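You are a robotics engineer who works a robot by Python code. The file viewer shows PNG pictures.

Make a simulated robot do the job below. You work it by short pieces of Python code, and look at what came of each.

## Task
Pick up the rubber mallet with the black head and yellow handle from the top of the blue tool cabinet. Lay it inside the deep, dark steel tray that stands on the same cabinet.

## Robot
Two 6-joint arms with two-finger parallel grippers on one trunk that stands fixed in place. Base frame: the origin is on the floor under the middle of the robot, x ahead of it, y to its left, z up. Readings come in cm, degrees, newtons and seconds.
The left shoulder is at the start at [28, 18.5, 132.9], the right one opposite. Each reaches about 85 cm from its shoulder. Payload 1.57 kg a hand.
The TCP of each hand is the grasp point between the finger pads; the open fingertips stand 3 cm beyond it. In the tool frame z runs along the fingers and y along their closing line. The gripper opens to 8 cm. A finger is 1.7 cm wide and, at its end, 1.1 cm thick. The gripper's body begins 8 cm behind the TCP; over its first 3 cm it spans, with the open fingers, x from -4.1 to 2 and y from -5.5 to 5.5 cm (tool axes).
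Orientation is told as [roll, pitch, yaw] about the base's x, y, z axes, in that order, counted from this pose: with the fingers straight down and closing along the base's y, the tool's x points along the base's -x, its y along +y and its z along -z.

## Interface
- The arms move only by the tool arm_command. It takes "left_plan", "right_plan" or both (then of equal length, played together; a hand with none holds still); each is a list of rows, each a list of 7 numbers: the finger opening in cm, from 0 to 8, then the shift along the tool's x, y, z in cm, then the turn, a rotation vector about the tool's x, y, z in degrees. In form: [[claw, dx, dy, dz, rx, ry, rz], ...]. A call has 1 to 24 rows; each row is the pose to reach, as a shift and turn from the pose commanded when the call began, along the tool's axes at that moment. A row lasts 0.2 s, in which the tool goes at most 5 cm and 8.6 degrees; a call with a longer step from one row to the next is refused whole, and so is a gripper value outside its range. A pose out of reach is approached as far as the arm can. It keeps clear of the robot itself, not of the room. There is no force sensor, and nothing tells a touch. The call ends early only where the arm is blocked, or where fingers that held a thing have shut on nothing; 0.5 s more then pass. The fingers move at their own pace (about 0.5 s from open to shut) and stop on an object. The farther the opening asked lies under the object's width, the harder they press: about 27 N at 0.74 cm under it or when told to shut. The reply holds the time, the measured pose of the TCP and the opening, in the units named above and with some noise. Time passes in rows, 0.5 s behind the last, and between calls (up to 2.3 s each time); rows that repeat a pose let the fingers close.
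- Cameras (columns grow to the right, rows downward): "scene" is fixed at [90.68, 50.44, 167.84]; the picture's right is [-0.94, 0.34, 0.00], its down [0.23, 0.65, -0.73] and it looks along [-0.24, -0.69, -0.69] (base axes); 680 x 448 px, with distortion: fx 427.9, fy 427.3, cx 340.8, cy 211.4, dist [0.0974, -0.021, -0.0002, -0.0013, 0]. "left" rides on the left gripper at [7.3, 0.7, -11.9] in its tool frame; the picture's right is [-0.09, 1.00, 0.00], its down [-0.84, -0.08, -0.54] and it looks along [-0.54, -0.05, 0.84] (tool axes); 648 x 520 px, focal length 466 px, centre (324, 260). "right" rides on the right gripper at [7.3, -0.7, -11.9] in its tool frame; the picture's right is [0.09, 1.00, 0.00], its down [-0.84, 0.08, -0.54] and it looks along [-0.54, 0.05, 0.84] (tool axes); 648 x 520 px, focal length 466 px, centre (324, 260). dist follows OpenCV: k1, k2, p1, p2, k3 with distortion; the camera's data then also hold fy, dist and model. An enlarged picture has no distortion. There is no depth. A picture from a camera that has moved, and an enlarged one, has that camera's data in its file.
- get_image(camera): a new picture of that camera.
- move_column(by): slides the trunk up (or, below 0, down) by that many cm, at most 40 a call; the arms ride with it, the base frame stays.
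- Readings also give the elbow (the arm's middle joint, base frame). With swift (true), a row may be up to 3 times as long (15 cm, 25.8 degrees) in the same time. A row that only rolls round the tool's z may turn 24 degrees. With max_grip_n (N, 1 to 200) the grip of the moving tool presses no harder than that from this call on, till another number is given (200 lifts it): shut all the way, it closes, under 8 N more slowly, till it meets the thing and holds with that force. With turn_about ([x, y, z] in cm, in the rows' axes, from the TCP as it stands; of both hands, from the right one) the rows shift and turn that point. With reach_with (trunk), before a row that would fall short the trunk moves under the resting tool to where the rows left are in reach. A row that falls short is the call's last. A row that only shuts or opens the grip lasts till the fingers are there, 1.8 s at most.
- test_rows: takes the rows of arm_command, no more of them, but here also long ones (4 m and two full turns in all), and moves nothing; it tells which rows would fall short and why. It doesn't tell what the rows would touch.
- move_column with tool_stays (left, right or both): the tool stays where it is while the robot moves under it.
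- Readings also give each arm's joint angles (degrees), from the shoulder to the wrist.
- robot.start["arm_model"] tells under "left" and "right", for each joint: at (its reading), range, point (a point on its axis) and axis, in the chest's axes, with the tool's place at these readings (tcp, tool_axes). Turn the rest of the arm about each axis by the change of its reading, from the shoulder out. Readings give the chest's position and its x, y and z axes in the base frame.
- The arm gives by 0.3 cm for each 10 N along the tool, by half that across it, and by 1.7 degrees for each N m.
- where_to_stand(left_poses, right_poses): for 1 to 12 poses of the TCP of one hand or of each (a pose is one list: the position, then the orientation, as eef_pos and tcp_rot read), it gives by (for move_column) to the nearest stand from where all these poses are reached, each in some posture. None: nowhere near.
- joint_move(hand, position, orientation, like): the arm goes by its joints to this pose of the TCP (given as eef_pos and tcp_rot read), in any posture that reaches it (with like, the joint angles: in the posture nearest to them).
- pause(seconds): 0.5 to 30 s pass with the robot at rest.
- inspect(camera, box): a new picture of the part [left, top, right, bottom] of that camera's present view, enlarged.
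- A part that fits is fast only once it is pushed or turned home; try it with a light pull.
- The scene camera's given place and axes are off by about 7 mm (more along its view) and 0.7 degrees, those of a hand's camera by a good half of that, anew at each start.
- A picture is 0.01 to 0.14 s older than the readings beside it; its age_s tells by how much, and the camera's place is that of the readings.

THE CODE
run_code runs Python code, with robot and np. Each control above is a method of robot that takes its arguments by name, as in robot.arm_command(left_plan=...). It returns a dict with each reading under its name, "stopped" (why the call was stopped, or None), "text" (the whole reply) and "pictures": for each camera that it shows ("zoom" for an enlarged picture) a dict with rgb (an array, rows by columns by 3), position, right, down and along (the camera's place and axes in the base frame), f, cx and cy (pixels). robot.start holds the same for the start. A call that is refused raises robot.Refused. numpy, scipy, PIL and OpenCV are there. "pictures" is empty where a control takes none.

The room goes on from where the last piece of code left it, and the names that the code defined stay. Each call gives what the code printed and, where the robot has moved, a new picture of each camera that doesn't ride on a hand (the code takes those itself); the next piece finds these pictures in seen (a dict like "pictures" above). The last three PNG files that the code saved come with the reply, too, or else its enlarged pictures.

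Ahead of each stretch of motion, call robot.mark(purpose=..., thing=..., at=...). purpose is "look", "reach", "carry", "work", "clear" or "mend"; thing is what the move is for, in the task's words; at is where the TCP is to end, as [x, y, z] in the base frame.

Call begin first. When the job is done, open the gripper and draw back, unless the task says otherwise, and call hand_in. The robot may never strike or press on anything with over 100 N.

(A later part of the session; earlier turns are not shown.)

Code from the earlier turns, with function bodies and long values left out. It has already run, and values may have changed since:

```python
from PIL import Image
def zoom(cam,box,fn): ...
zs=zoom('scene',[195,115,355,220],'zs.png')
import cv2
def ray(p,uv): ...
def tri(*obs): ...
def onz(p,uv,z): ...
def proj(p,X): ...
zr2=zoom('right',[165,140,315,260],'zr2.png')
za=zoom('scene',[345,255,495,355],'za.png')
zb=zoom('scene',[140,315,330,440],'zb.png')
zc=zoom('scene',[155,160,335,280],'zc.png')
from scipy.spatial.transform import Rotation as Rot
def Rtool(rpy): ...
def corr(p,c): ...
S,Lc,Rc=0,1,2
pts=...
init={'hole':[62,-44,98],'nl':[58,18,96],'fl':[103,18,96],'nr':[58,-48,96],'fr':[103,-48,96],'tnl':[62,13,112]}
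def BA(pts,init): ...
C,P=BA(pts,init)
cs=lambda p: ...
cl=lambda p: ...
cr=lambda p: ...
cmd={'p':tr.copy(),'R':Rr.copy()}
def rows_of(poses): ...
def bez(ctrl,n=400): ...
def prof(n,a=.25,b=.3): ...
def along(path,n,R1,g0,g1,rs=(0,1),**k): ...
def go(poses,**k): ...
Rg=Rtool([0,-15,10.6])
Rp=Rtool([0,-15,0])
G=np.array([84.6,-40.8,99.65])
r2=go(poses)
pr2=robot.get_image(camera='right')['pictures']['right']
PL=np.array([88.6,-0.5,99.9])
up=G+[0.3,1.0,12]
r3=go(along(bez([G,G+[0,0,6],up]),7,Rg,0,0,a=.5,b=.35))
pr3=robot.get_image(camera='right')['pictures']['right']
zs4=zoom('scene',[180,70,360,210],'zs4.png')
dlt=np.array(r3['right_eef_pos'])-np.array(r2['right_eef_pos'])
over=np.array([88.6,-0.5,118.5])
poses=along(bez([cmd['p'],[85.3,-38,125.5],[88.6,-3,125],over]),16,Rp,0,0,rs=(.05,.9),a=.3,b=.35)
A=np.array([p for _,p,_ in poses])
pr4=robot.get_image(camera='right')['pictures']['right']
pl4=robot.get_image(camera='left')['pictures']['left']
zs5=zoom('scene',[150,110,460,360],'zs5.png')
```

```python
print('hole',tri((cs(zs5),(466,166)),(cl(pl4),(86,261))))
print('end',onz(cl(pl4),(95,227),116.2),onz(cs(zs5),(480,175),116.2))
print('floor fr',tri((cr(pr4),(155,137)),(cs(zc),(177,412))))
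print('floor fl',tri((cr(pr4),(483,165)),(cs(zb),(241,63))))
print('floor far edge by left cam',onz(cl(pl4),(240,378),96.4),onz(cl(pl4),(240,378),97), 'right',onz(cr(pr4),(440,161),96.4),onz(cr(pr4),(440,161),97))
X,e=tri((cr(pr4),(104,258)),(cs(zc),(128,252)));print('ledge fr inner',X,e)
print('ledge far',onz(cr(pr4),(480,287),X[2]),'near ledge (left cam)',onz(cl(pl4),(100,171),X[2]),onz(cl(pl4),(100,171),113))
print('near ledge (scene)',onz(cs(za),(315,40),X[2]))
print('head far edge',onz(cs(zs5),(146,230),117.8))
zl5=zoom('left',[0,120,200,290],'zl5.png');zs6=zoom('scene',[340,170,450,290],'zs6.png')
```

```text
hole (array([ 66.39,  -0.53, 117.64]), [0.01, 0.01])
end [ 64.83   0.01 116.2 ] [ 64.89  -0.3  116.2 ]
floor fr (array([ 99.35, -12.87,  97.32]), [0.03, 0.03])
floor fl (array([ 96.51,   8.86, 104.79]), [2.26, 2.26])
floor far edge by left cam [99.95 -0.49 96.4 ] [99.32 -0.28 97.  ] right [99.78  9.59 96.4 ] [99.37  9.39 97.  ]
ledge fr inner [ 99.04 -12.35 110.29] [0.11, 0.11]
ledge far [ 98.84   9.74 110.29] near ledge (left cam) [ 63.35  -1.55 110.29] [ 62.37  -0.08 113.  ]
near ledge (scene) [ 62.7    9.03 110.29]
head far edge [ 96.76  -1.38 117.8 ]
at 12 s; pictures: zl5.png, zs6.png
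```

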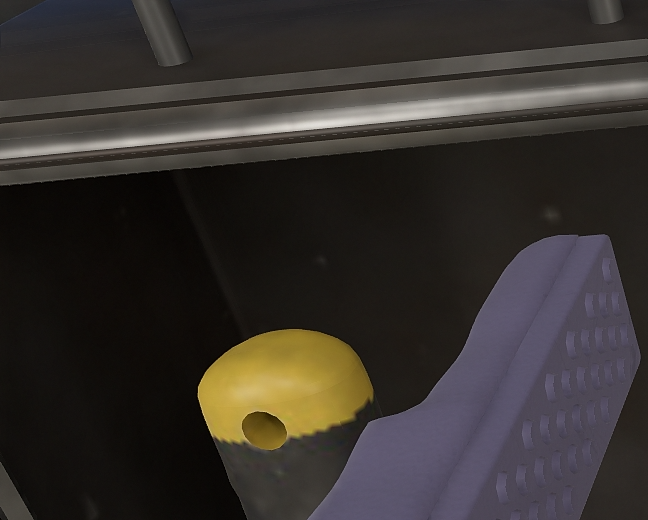

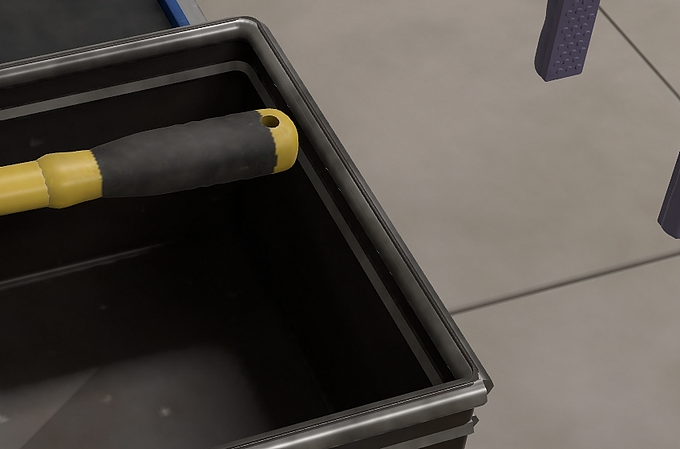

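```python
def avg(cam,box,n=5):
    ps=[robot.inspect(camera=cam,box=box)['pictures']['zoom'] for _ in range(n)];q=dict(ps[0]);q['g']=np.mean([p['rgb'].mean(2) for p in ps],0).astype(np.float32);return q
qs=cs(avg('scene',[190,235,350,341]));qr=cr(avg('right',[110,0,550,260]));ql=cl(avg('left',[100,170,350,400]))
def warp(q,z,x0=82,x1=100,y0=-14,y1=14,s=20):
    X,Y=np.meshgrid(np.arange(x0,x1,1/s),np.arange(y0,y1,1/s));D=np.stack([X,Y,X*0+z],-1)-q['position'];w=D@q['along']
    return cv2.remap(q['g'],(q['cx']+q['f']*(D@q['right'])/w-.5).astype(np.float32),(q['cy']+q['f']*(D@q['down'])/w-.5).astype(np.float32),cv2.INTER_LINEAR)
def hp(a): return cv2.GaussianBlur(a,(0,0),1.5)-cv2.GaussianBlur(a,(0,0),12)
im=np.hstack([np.clip(128+18*hp(warp(q,96.6)),0,255) for q in(qs,qr,ql)]).astype(np.uint8);Image.fromarray(im).save('w.png')
```

```text
at 12 s; pictures: w.png
```

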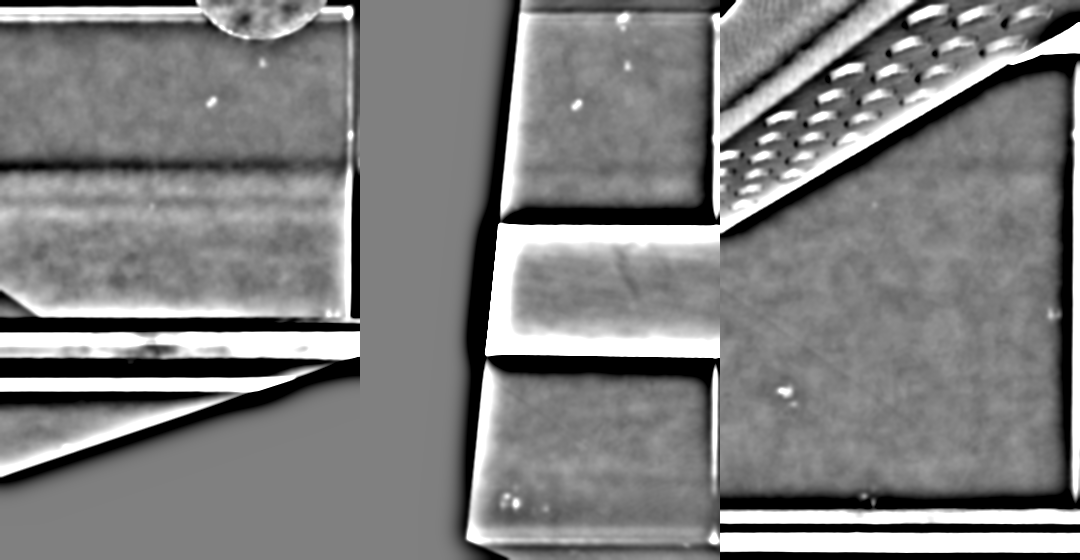

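```python
def W(q,u,v): return (q,proj(q,[82+u/20,-14+v/20,96.6]))
print(tri(W(qs,211,101),W(qr,576.5-360,104)))
print(tri(W(qs,262,63),W(qr,627.5-360,66)))
print(tri(W(qs,152,206),W(ql,874-720,205)))
print(tri(W(qs,329,313),W(ql,1050-720,314)))
print(tri(W(qr,516-360,503),W(ql,873-720,502)))
```

```text
(array([92.59, -8.67, 97.  ]), [0.06, 0.06])
(array([ 95.11, -10.55,  97.  ]), [0.05, 0.05])
(array([89.62, -3.69, 96.67]), [0.03, 0.03])
(array([98.44,  1.71, 96.66]), [0.01, 0.01])
(array([89.77, 11.13, 96.53]), [0.06, 0.06])
at 12 s; pictures: none, as the robot has not moved
```

```python
PL=np.array([88.7,-0.5,100.3])
robot.mark(purpose='carry',thing='rubber mallet',at=list(map(float,PL)))
r5=go(along(bez([cmd['p'],PL]),12,Rp,0,0,a=.25,b=.6))
pr5=robot.get_image(camera='right')['pictures']['right'];Image.fromarray(pr5['rgb']).save('r5.png')
zs7=zoom('scene',[170,170,440,350],'zs7.png')
pl5=robot.get_image(camera='left')['pictures']['left'];Image.fromarray(pl5['rgb']).save('l5.png')
```

```text
clock: 14.5
left_eef_pos: [59.18, 14.78, 130.34]
left_tcp_rot: [0.0, -0.1, 0.0]
left_gripper_width: 8.0
left_joint angles: [-6.8, 2.3, 0.0, 120.3, 0.0, 57.4, 6.8]
left_elbow: [32.88, 18.0, 165.29]
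right_eef_pos: [88.61, -0.57, 100.15]
right_tcp_rot: [0.0, -14.9, 0.0]
right_gripper_width: 2.27
right_joint angles: [-18.2, 75.8, 0.0, 53.2, -7.6, 37.0, 23.6]
right_elbow: [59.02, -8.45, 137.6]
right joints allow a turn about the tool's z of: [150.0, -190.0]
trunk travel left (down, up): [-92.4, 6.6]
chest position: [28.03, 0.01, 132.73]
chest axes: [[1.0, 0.0, -0.0003], [0.0, 1.0, 0.0], [0.0003, 0.0, 1.0]]
at 14 s; pictures: scene, r5.png, zs7.png, l5.png
```

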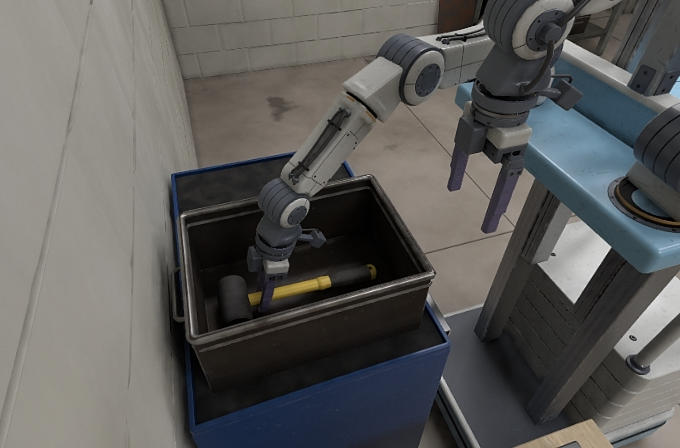

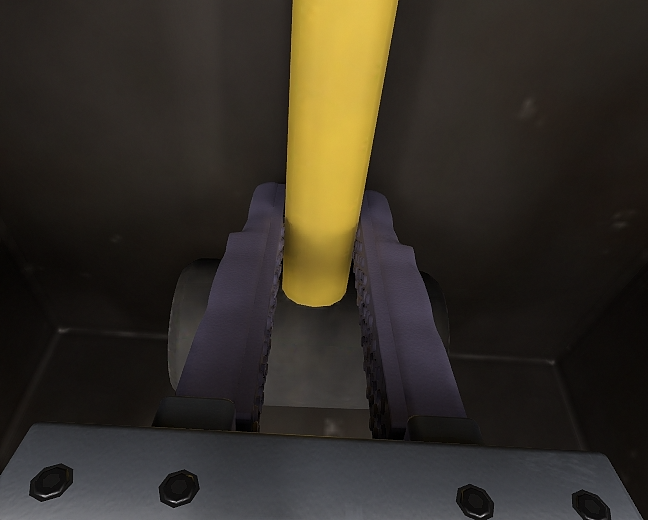

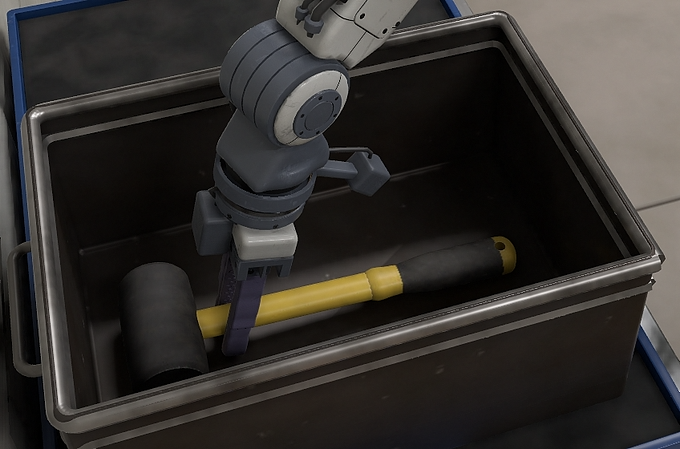

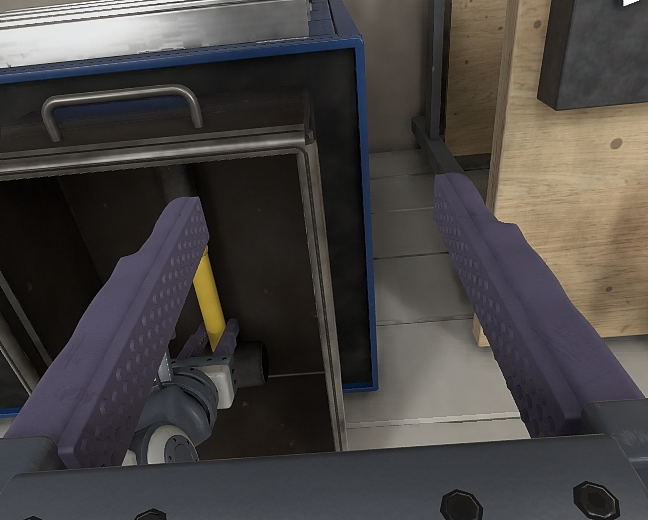

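```python
print(tri((cr(pr5),(116,238)),W(qr,576.5-360,104)))
print(tri((cr(pr5),(619,224)),W(qr,516-360,503)))
print(tri((cr(pr5),(529,108)),W(ql,785-720,392)))
print('lip bottom corner',tri((cr(pr2),(128,383)),(cr(pr3),(162,240))))
print('hole',onz(cs(zs7),(498,245),99.4))
```

```text
(array([93.28, -9.02, 95.65]), [0.03, 0.03])
(array([90.03, 11.49, 95.85]), [0.07, 0.07])
(array([85.17,  5.59, 96.59]), [0.07, 0.07])
lip bottom corner (array([103.21, -47.86,  95.67]), [0.03, 0.03])
hole [66.62 -0.79 99.4 ]
at 14 s; pictures: none, as the robot has not moved
```

```python
def raw(q,c):
    M2=np.array([q['right'],q['down'],q['along']]).T;M=M2@Rot.from_rotvec(np.radians(c[3:])).as_matrix().T
    p=dict(q);p['right'],p['down'],p['along']=M.T;p['position']=q['position']-M@c[:3];return p
def O(c,q,u,v): return (c,raw(q,C[c]),tuple(W(q,u,v)[1]))
pts2=dict(pts);init2=dict(init)
pts2['fr']=pts['fr']+[(Rc,pr2,(120,398)),(Rc,pr3,(157,250))]
pts2['frb']=[(Rc,pr2,(128,383)),(Rc,pr3,(162,240)),(S,zc,(83,68))]
pts2['m1']=[(Rc,pr5,(116,238)),O(Rc,qr,216.5,104),O(S,qs,211,101)]
pts2['m2']=[(Rc,pr5,(619,224)),O(Rc,qr,156,503),O(Lc,ql,153,502)]
pts2['m3']=[(Rc,pr5,(529,108)),O(Lc,ql,65,392)]
pts2['m4']=[O(S,qs,152,206),O(Lc,ql,154,205)]
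pts2['h2']=[(S,zs6,(269,121)),(Lc,zl5,(264,430))]
init2.update(frb=[103,-48,96],m1=[92,-9,96],m2=[90,11,96],m3=[85,5,96],m4=[89,-4,96],h2=[66,0,117])
C2,P2=BA(pts2,init2)
```

```text
cost 21.83256920663476 
 [[-0.23  0.17 -1.    0.17 -0.21 -0.99]
 [ 0.13  0.11  0.17 -0.02  0.45  0.14]
 [ 0.22  0.02 -0.13  0.47  0.04  0.15]] [0.79 3.01]
hole [ 62.79 -44.89  98.4 ]
nl [58.79 18.1  96.67]
fl [103.07  18.15  96.65]
nr [ 58.83 -48.17  96.67]
fr [103.12 -48.11  96.68]
tnl [ 62.06  13.61 113.  ]
frb [102.92 -47.93  95.76]
m1 [92.88 -8.92 95.99]
m2 [89.77 11.37 96.14]
m3 [85.22  5.77 96.28]
m4 [89.79 -3.63 96.17]
h2 [ 66.46  -0.59 117.34]
at 14 s; pictures: none, as the robot has not moved
```

```python
out=PL-27*Rp[:,2]
robot.mark(purpose='clear',thing='rubber mallet',at=list(map(float,out)))
r6=go([(6,PL,Rp)]+along(bez([PL,out]),11,Rp,6,8,a=.4,b=.3))
pr6=robot.get_image(camera='right')['pictures']['right'];Image.fromarray(pr6['rgb']).save('r6.png')
zs8=zoom('scene',[170,170,440,350],'zs8.png')
pl6=robot.get_image(camera='left')['pictures']['left'];Image.fromarray(pl6['rgb']).save('l6.png')
```

```text
clock: 17.7
left_eef_pos: [59.16, 14.78, 130.35]
left_tcp_rot: [0.0, -0.1, 0.0]
left_gripper_width: 8.0
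left_joint angles: [-6.8, 2.3, 0.0, 120.3, 0.0, 57.4, 6.8]
left_elbow: [32.88, 18.0, 165.29]
right_eef_pos: [81.62, -0.4, 126.3]
right_tcp_rot: [0.2, -14.8, 0.1]
right_gripper_width: 7.97
right_joint angles: [-20.5, 38.0, 0.0, 75.9, -6.2, 52.2, 23.5]
right_elbow: [49.51, -10.27, 156.62]
right joints allow a turn about the tool's z of: [140.0, -190.0]
trunk travel left (down, up): [-92.4, 6.6]
chest position: [28.0, 0.01, 132.74]
chest axes: [[1.0, 0.0, -0.0001], [0.0, 1.0, 0.0], [0.0001, 0.0, 1.0]]
at 18 s; pictures: scene, r6.png, zs8.png, l6.png
```

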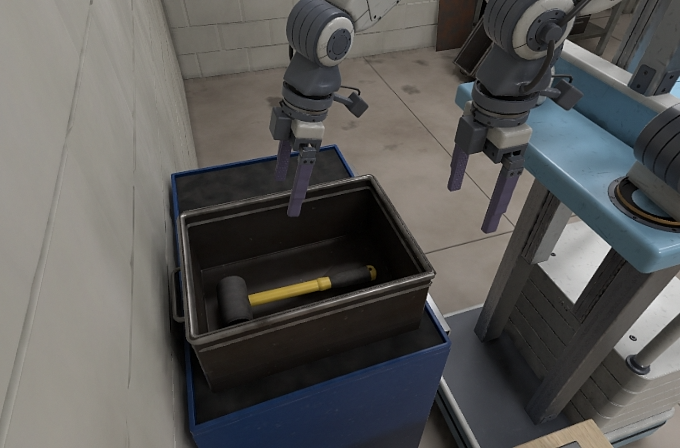

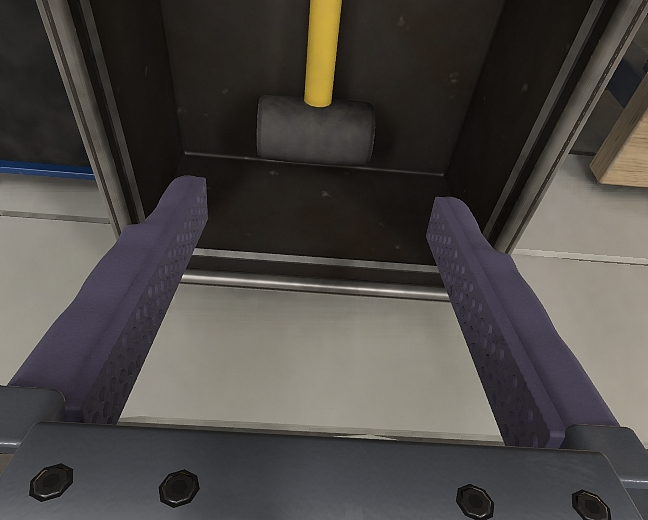

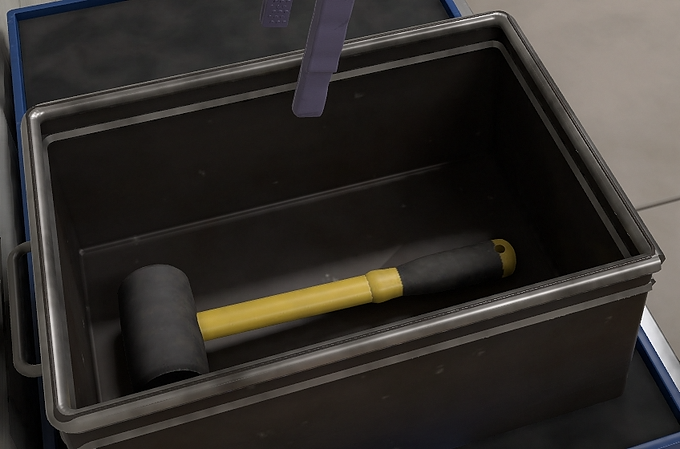

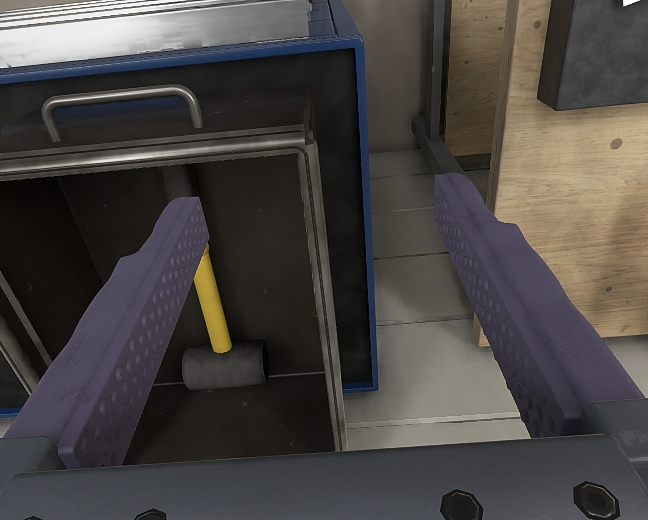

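Request:
hand_in()

```text
Handed in.
```

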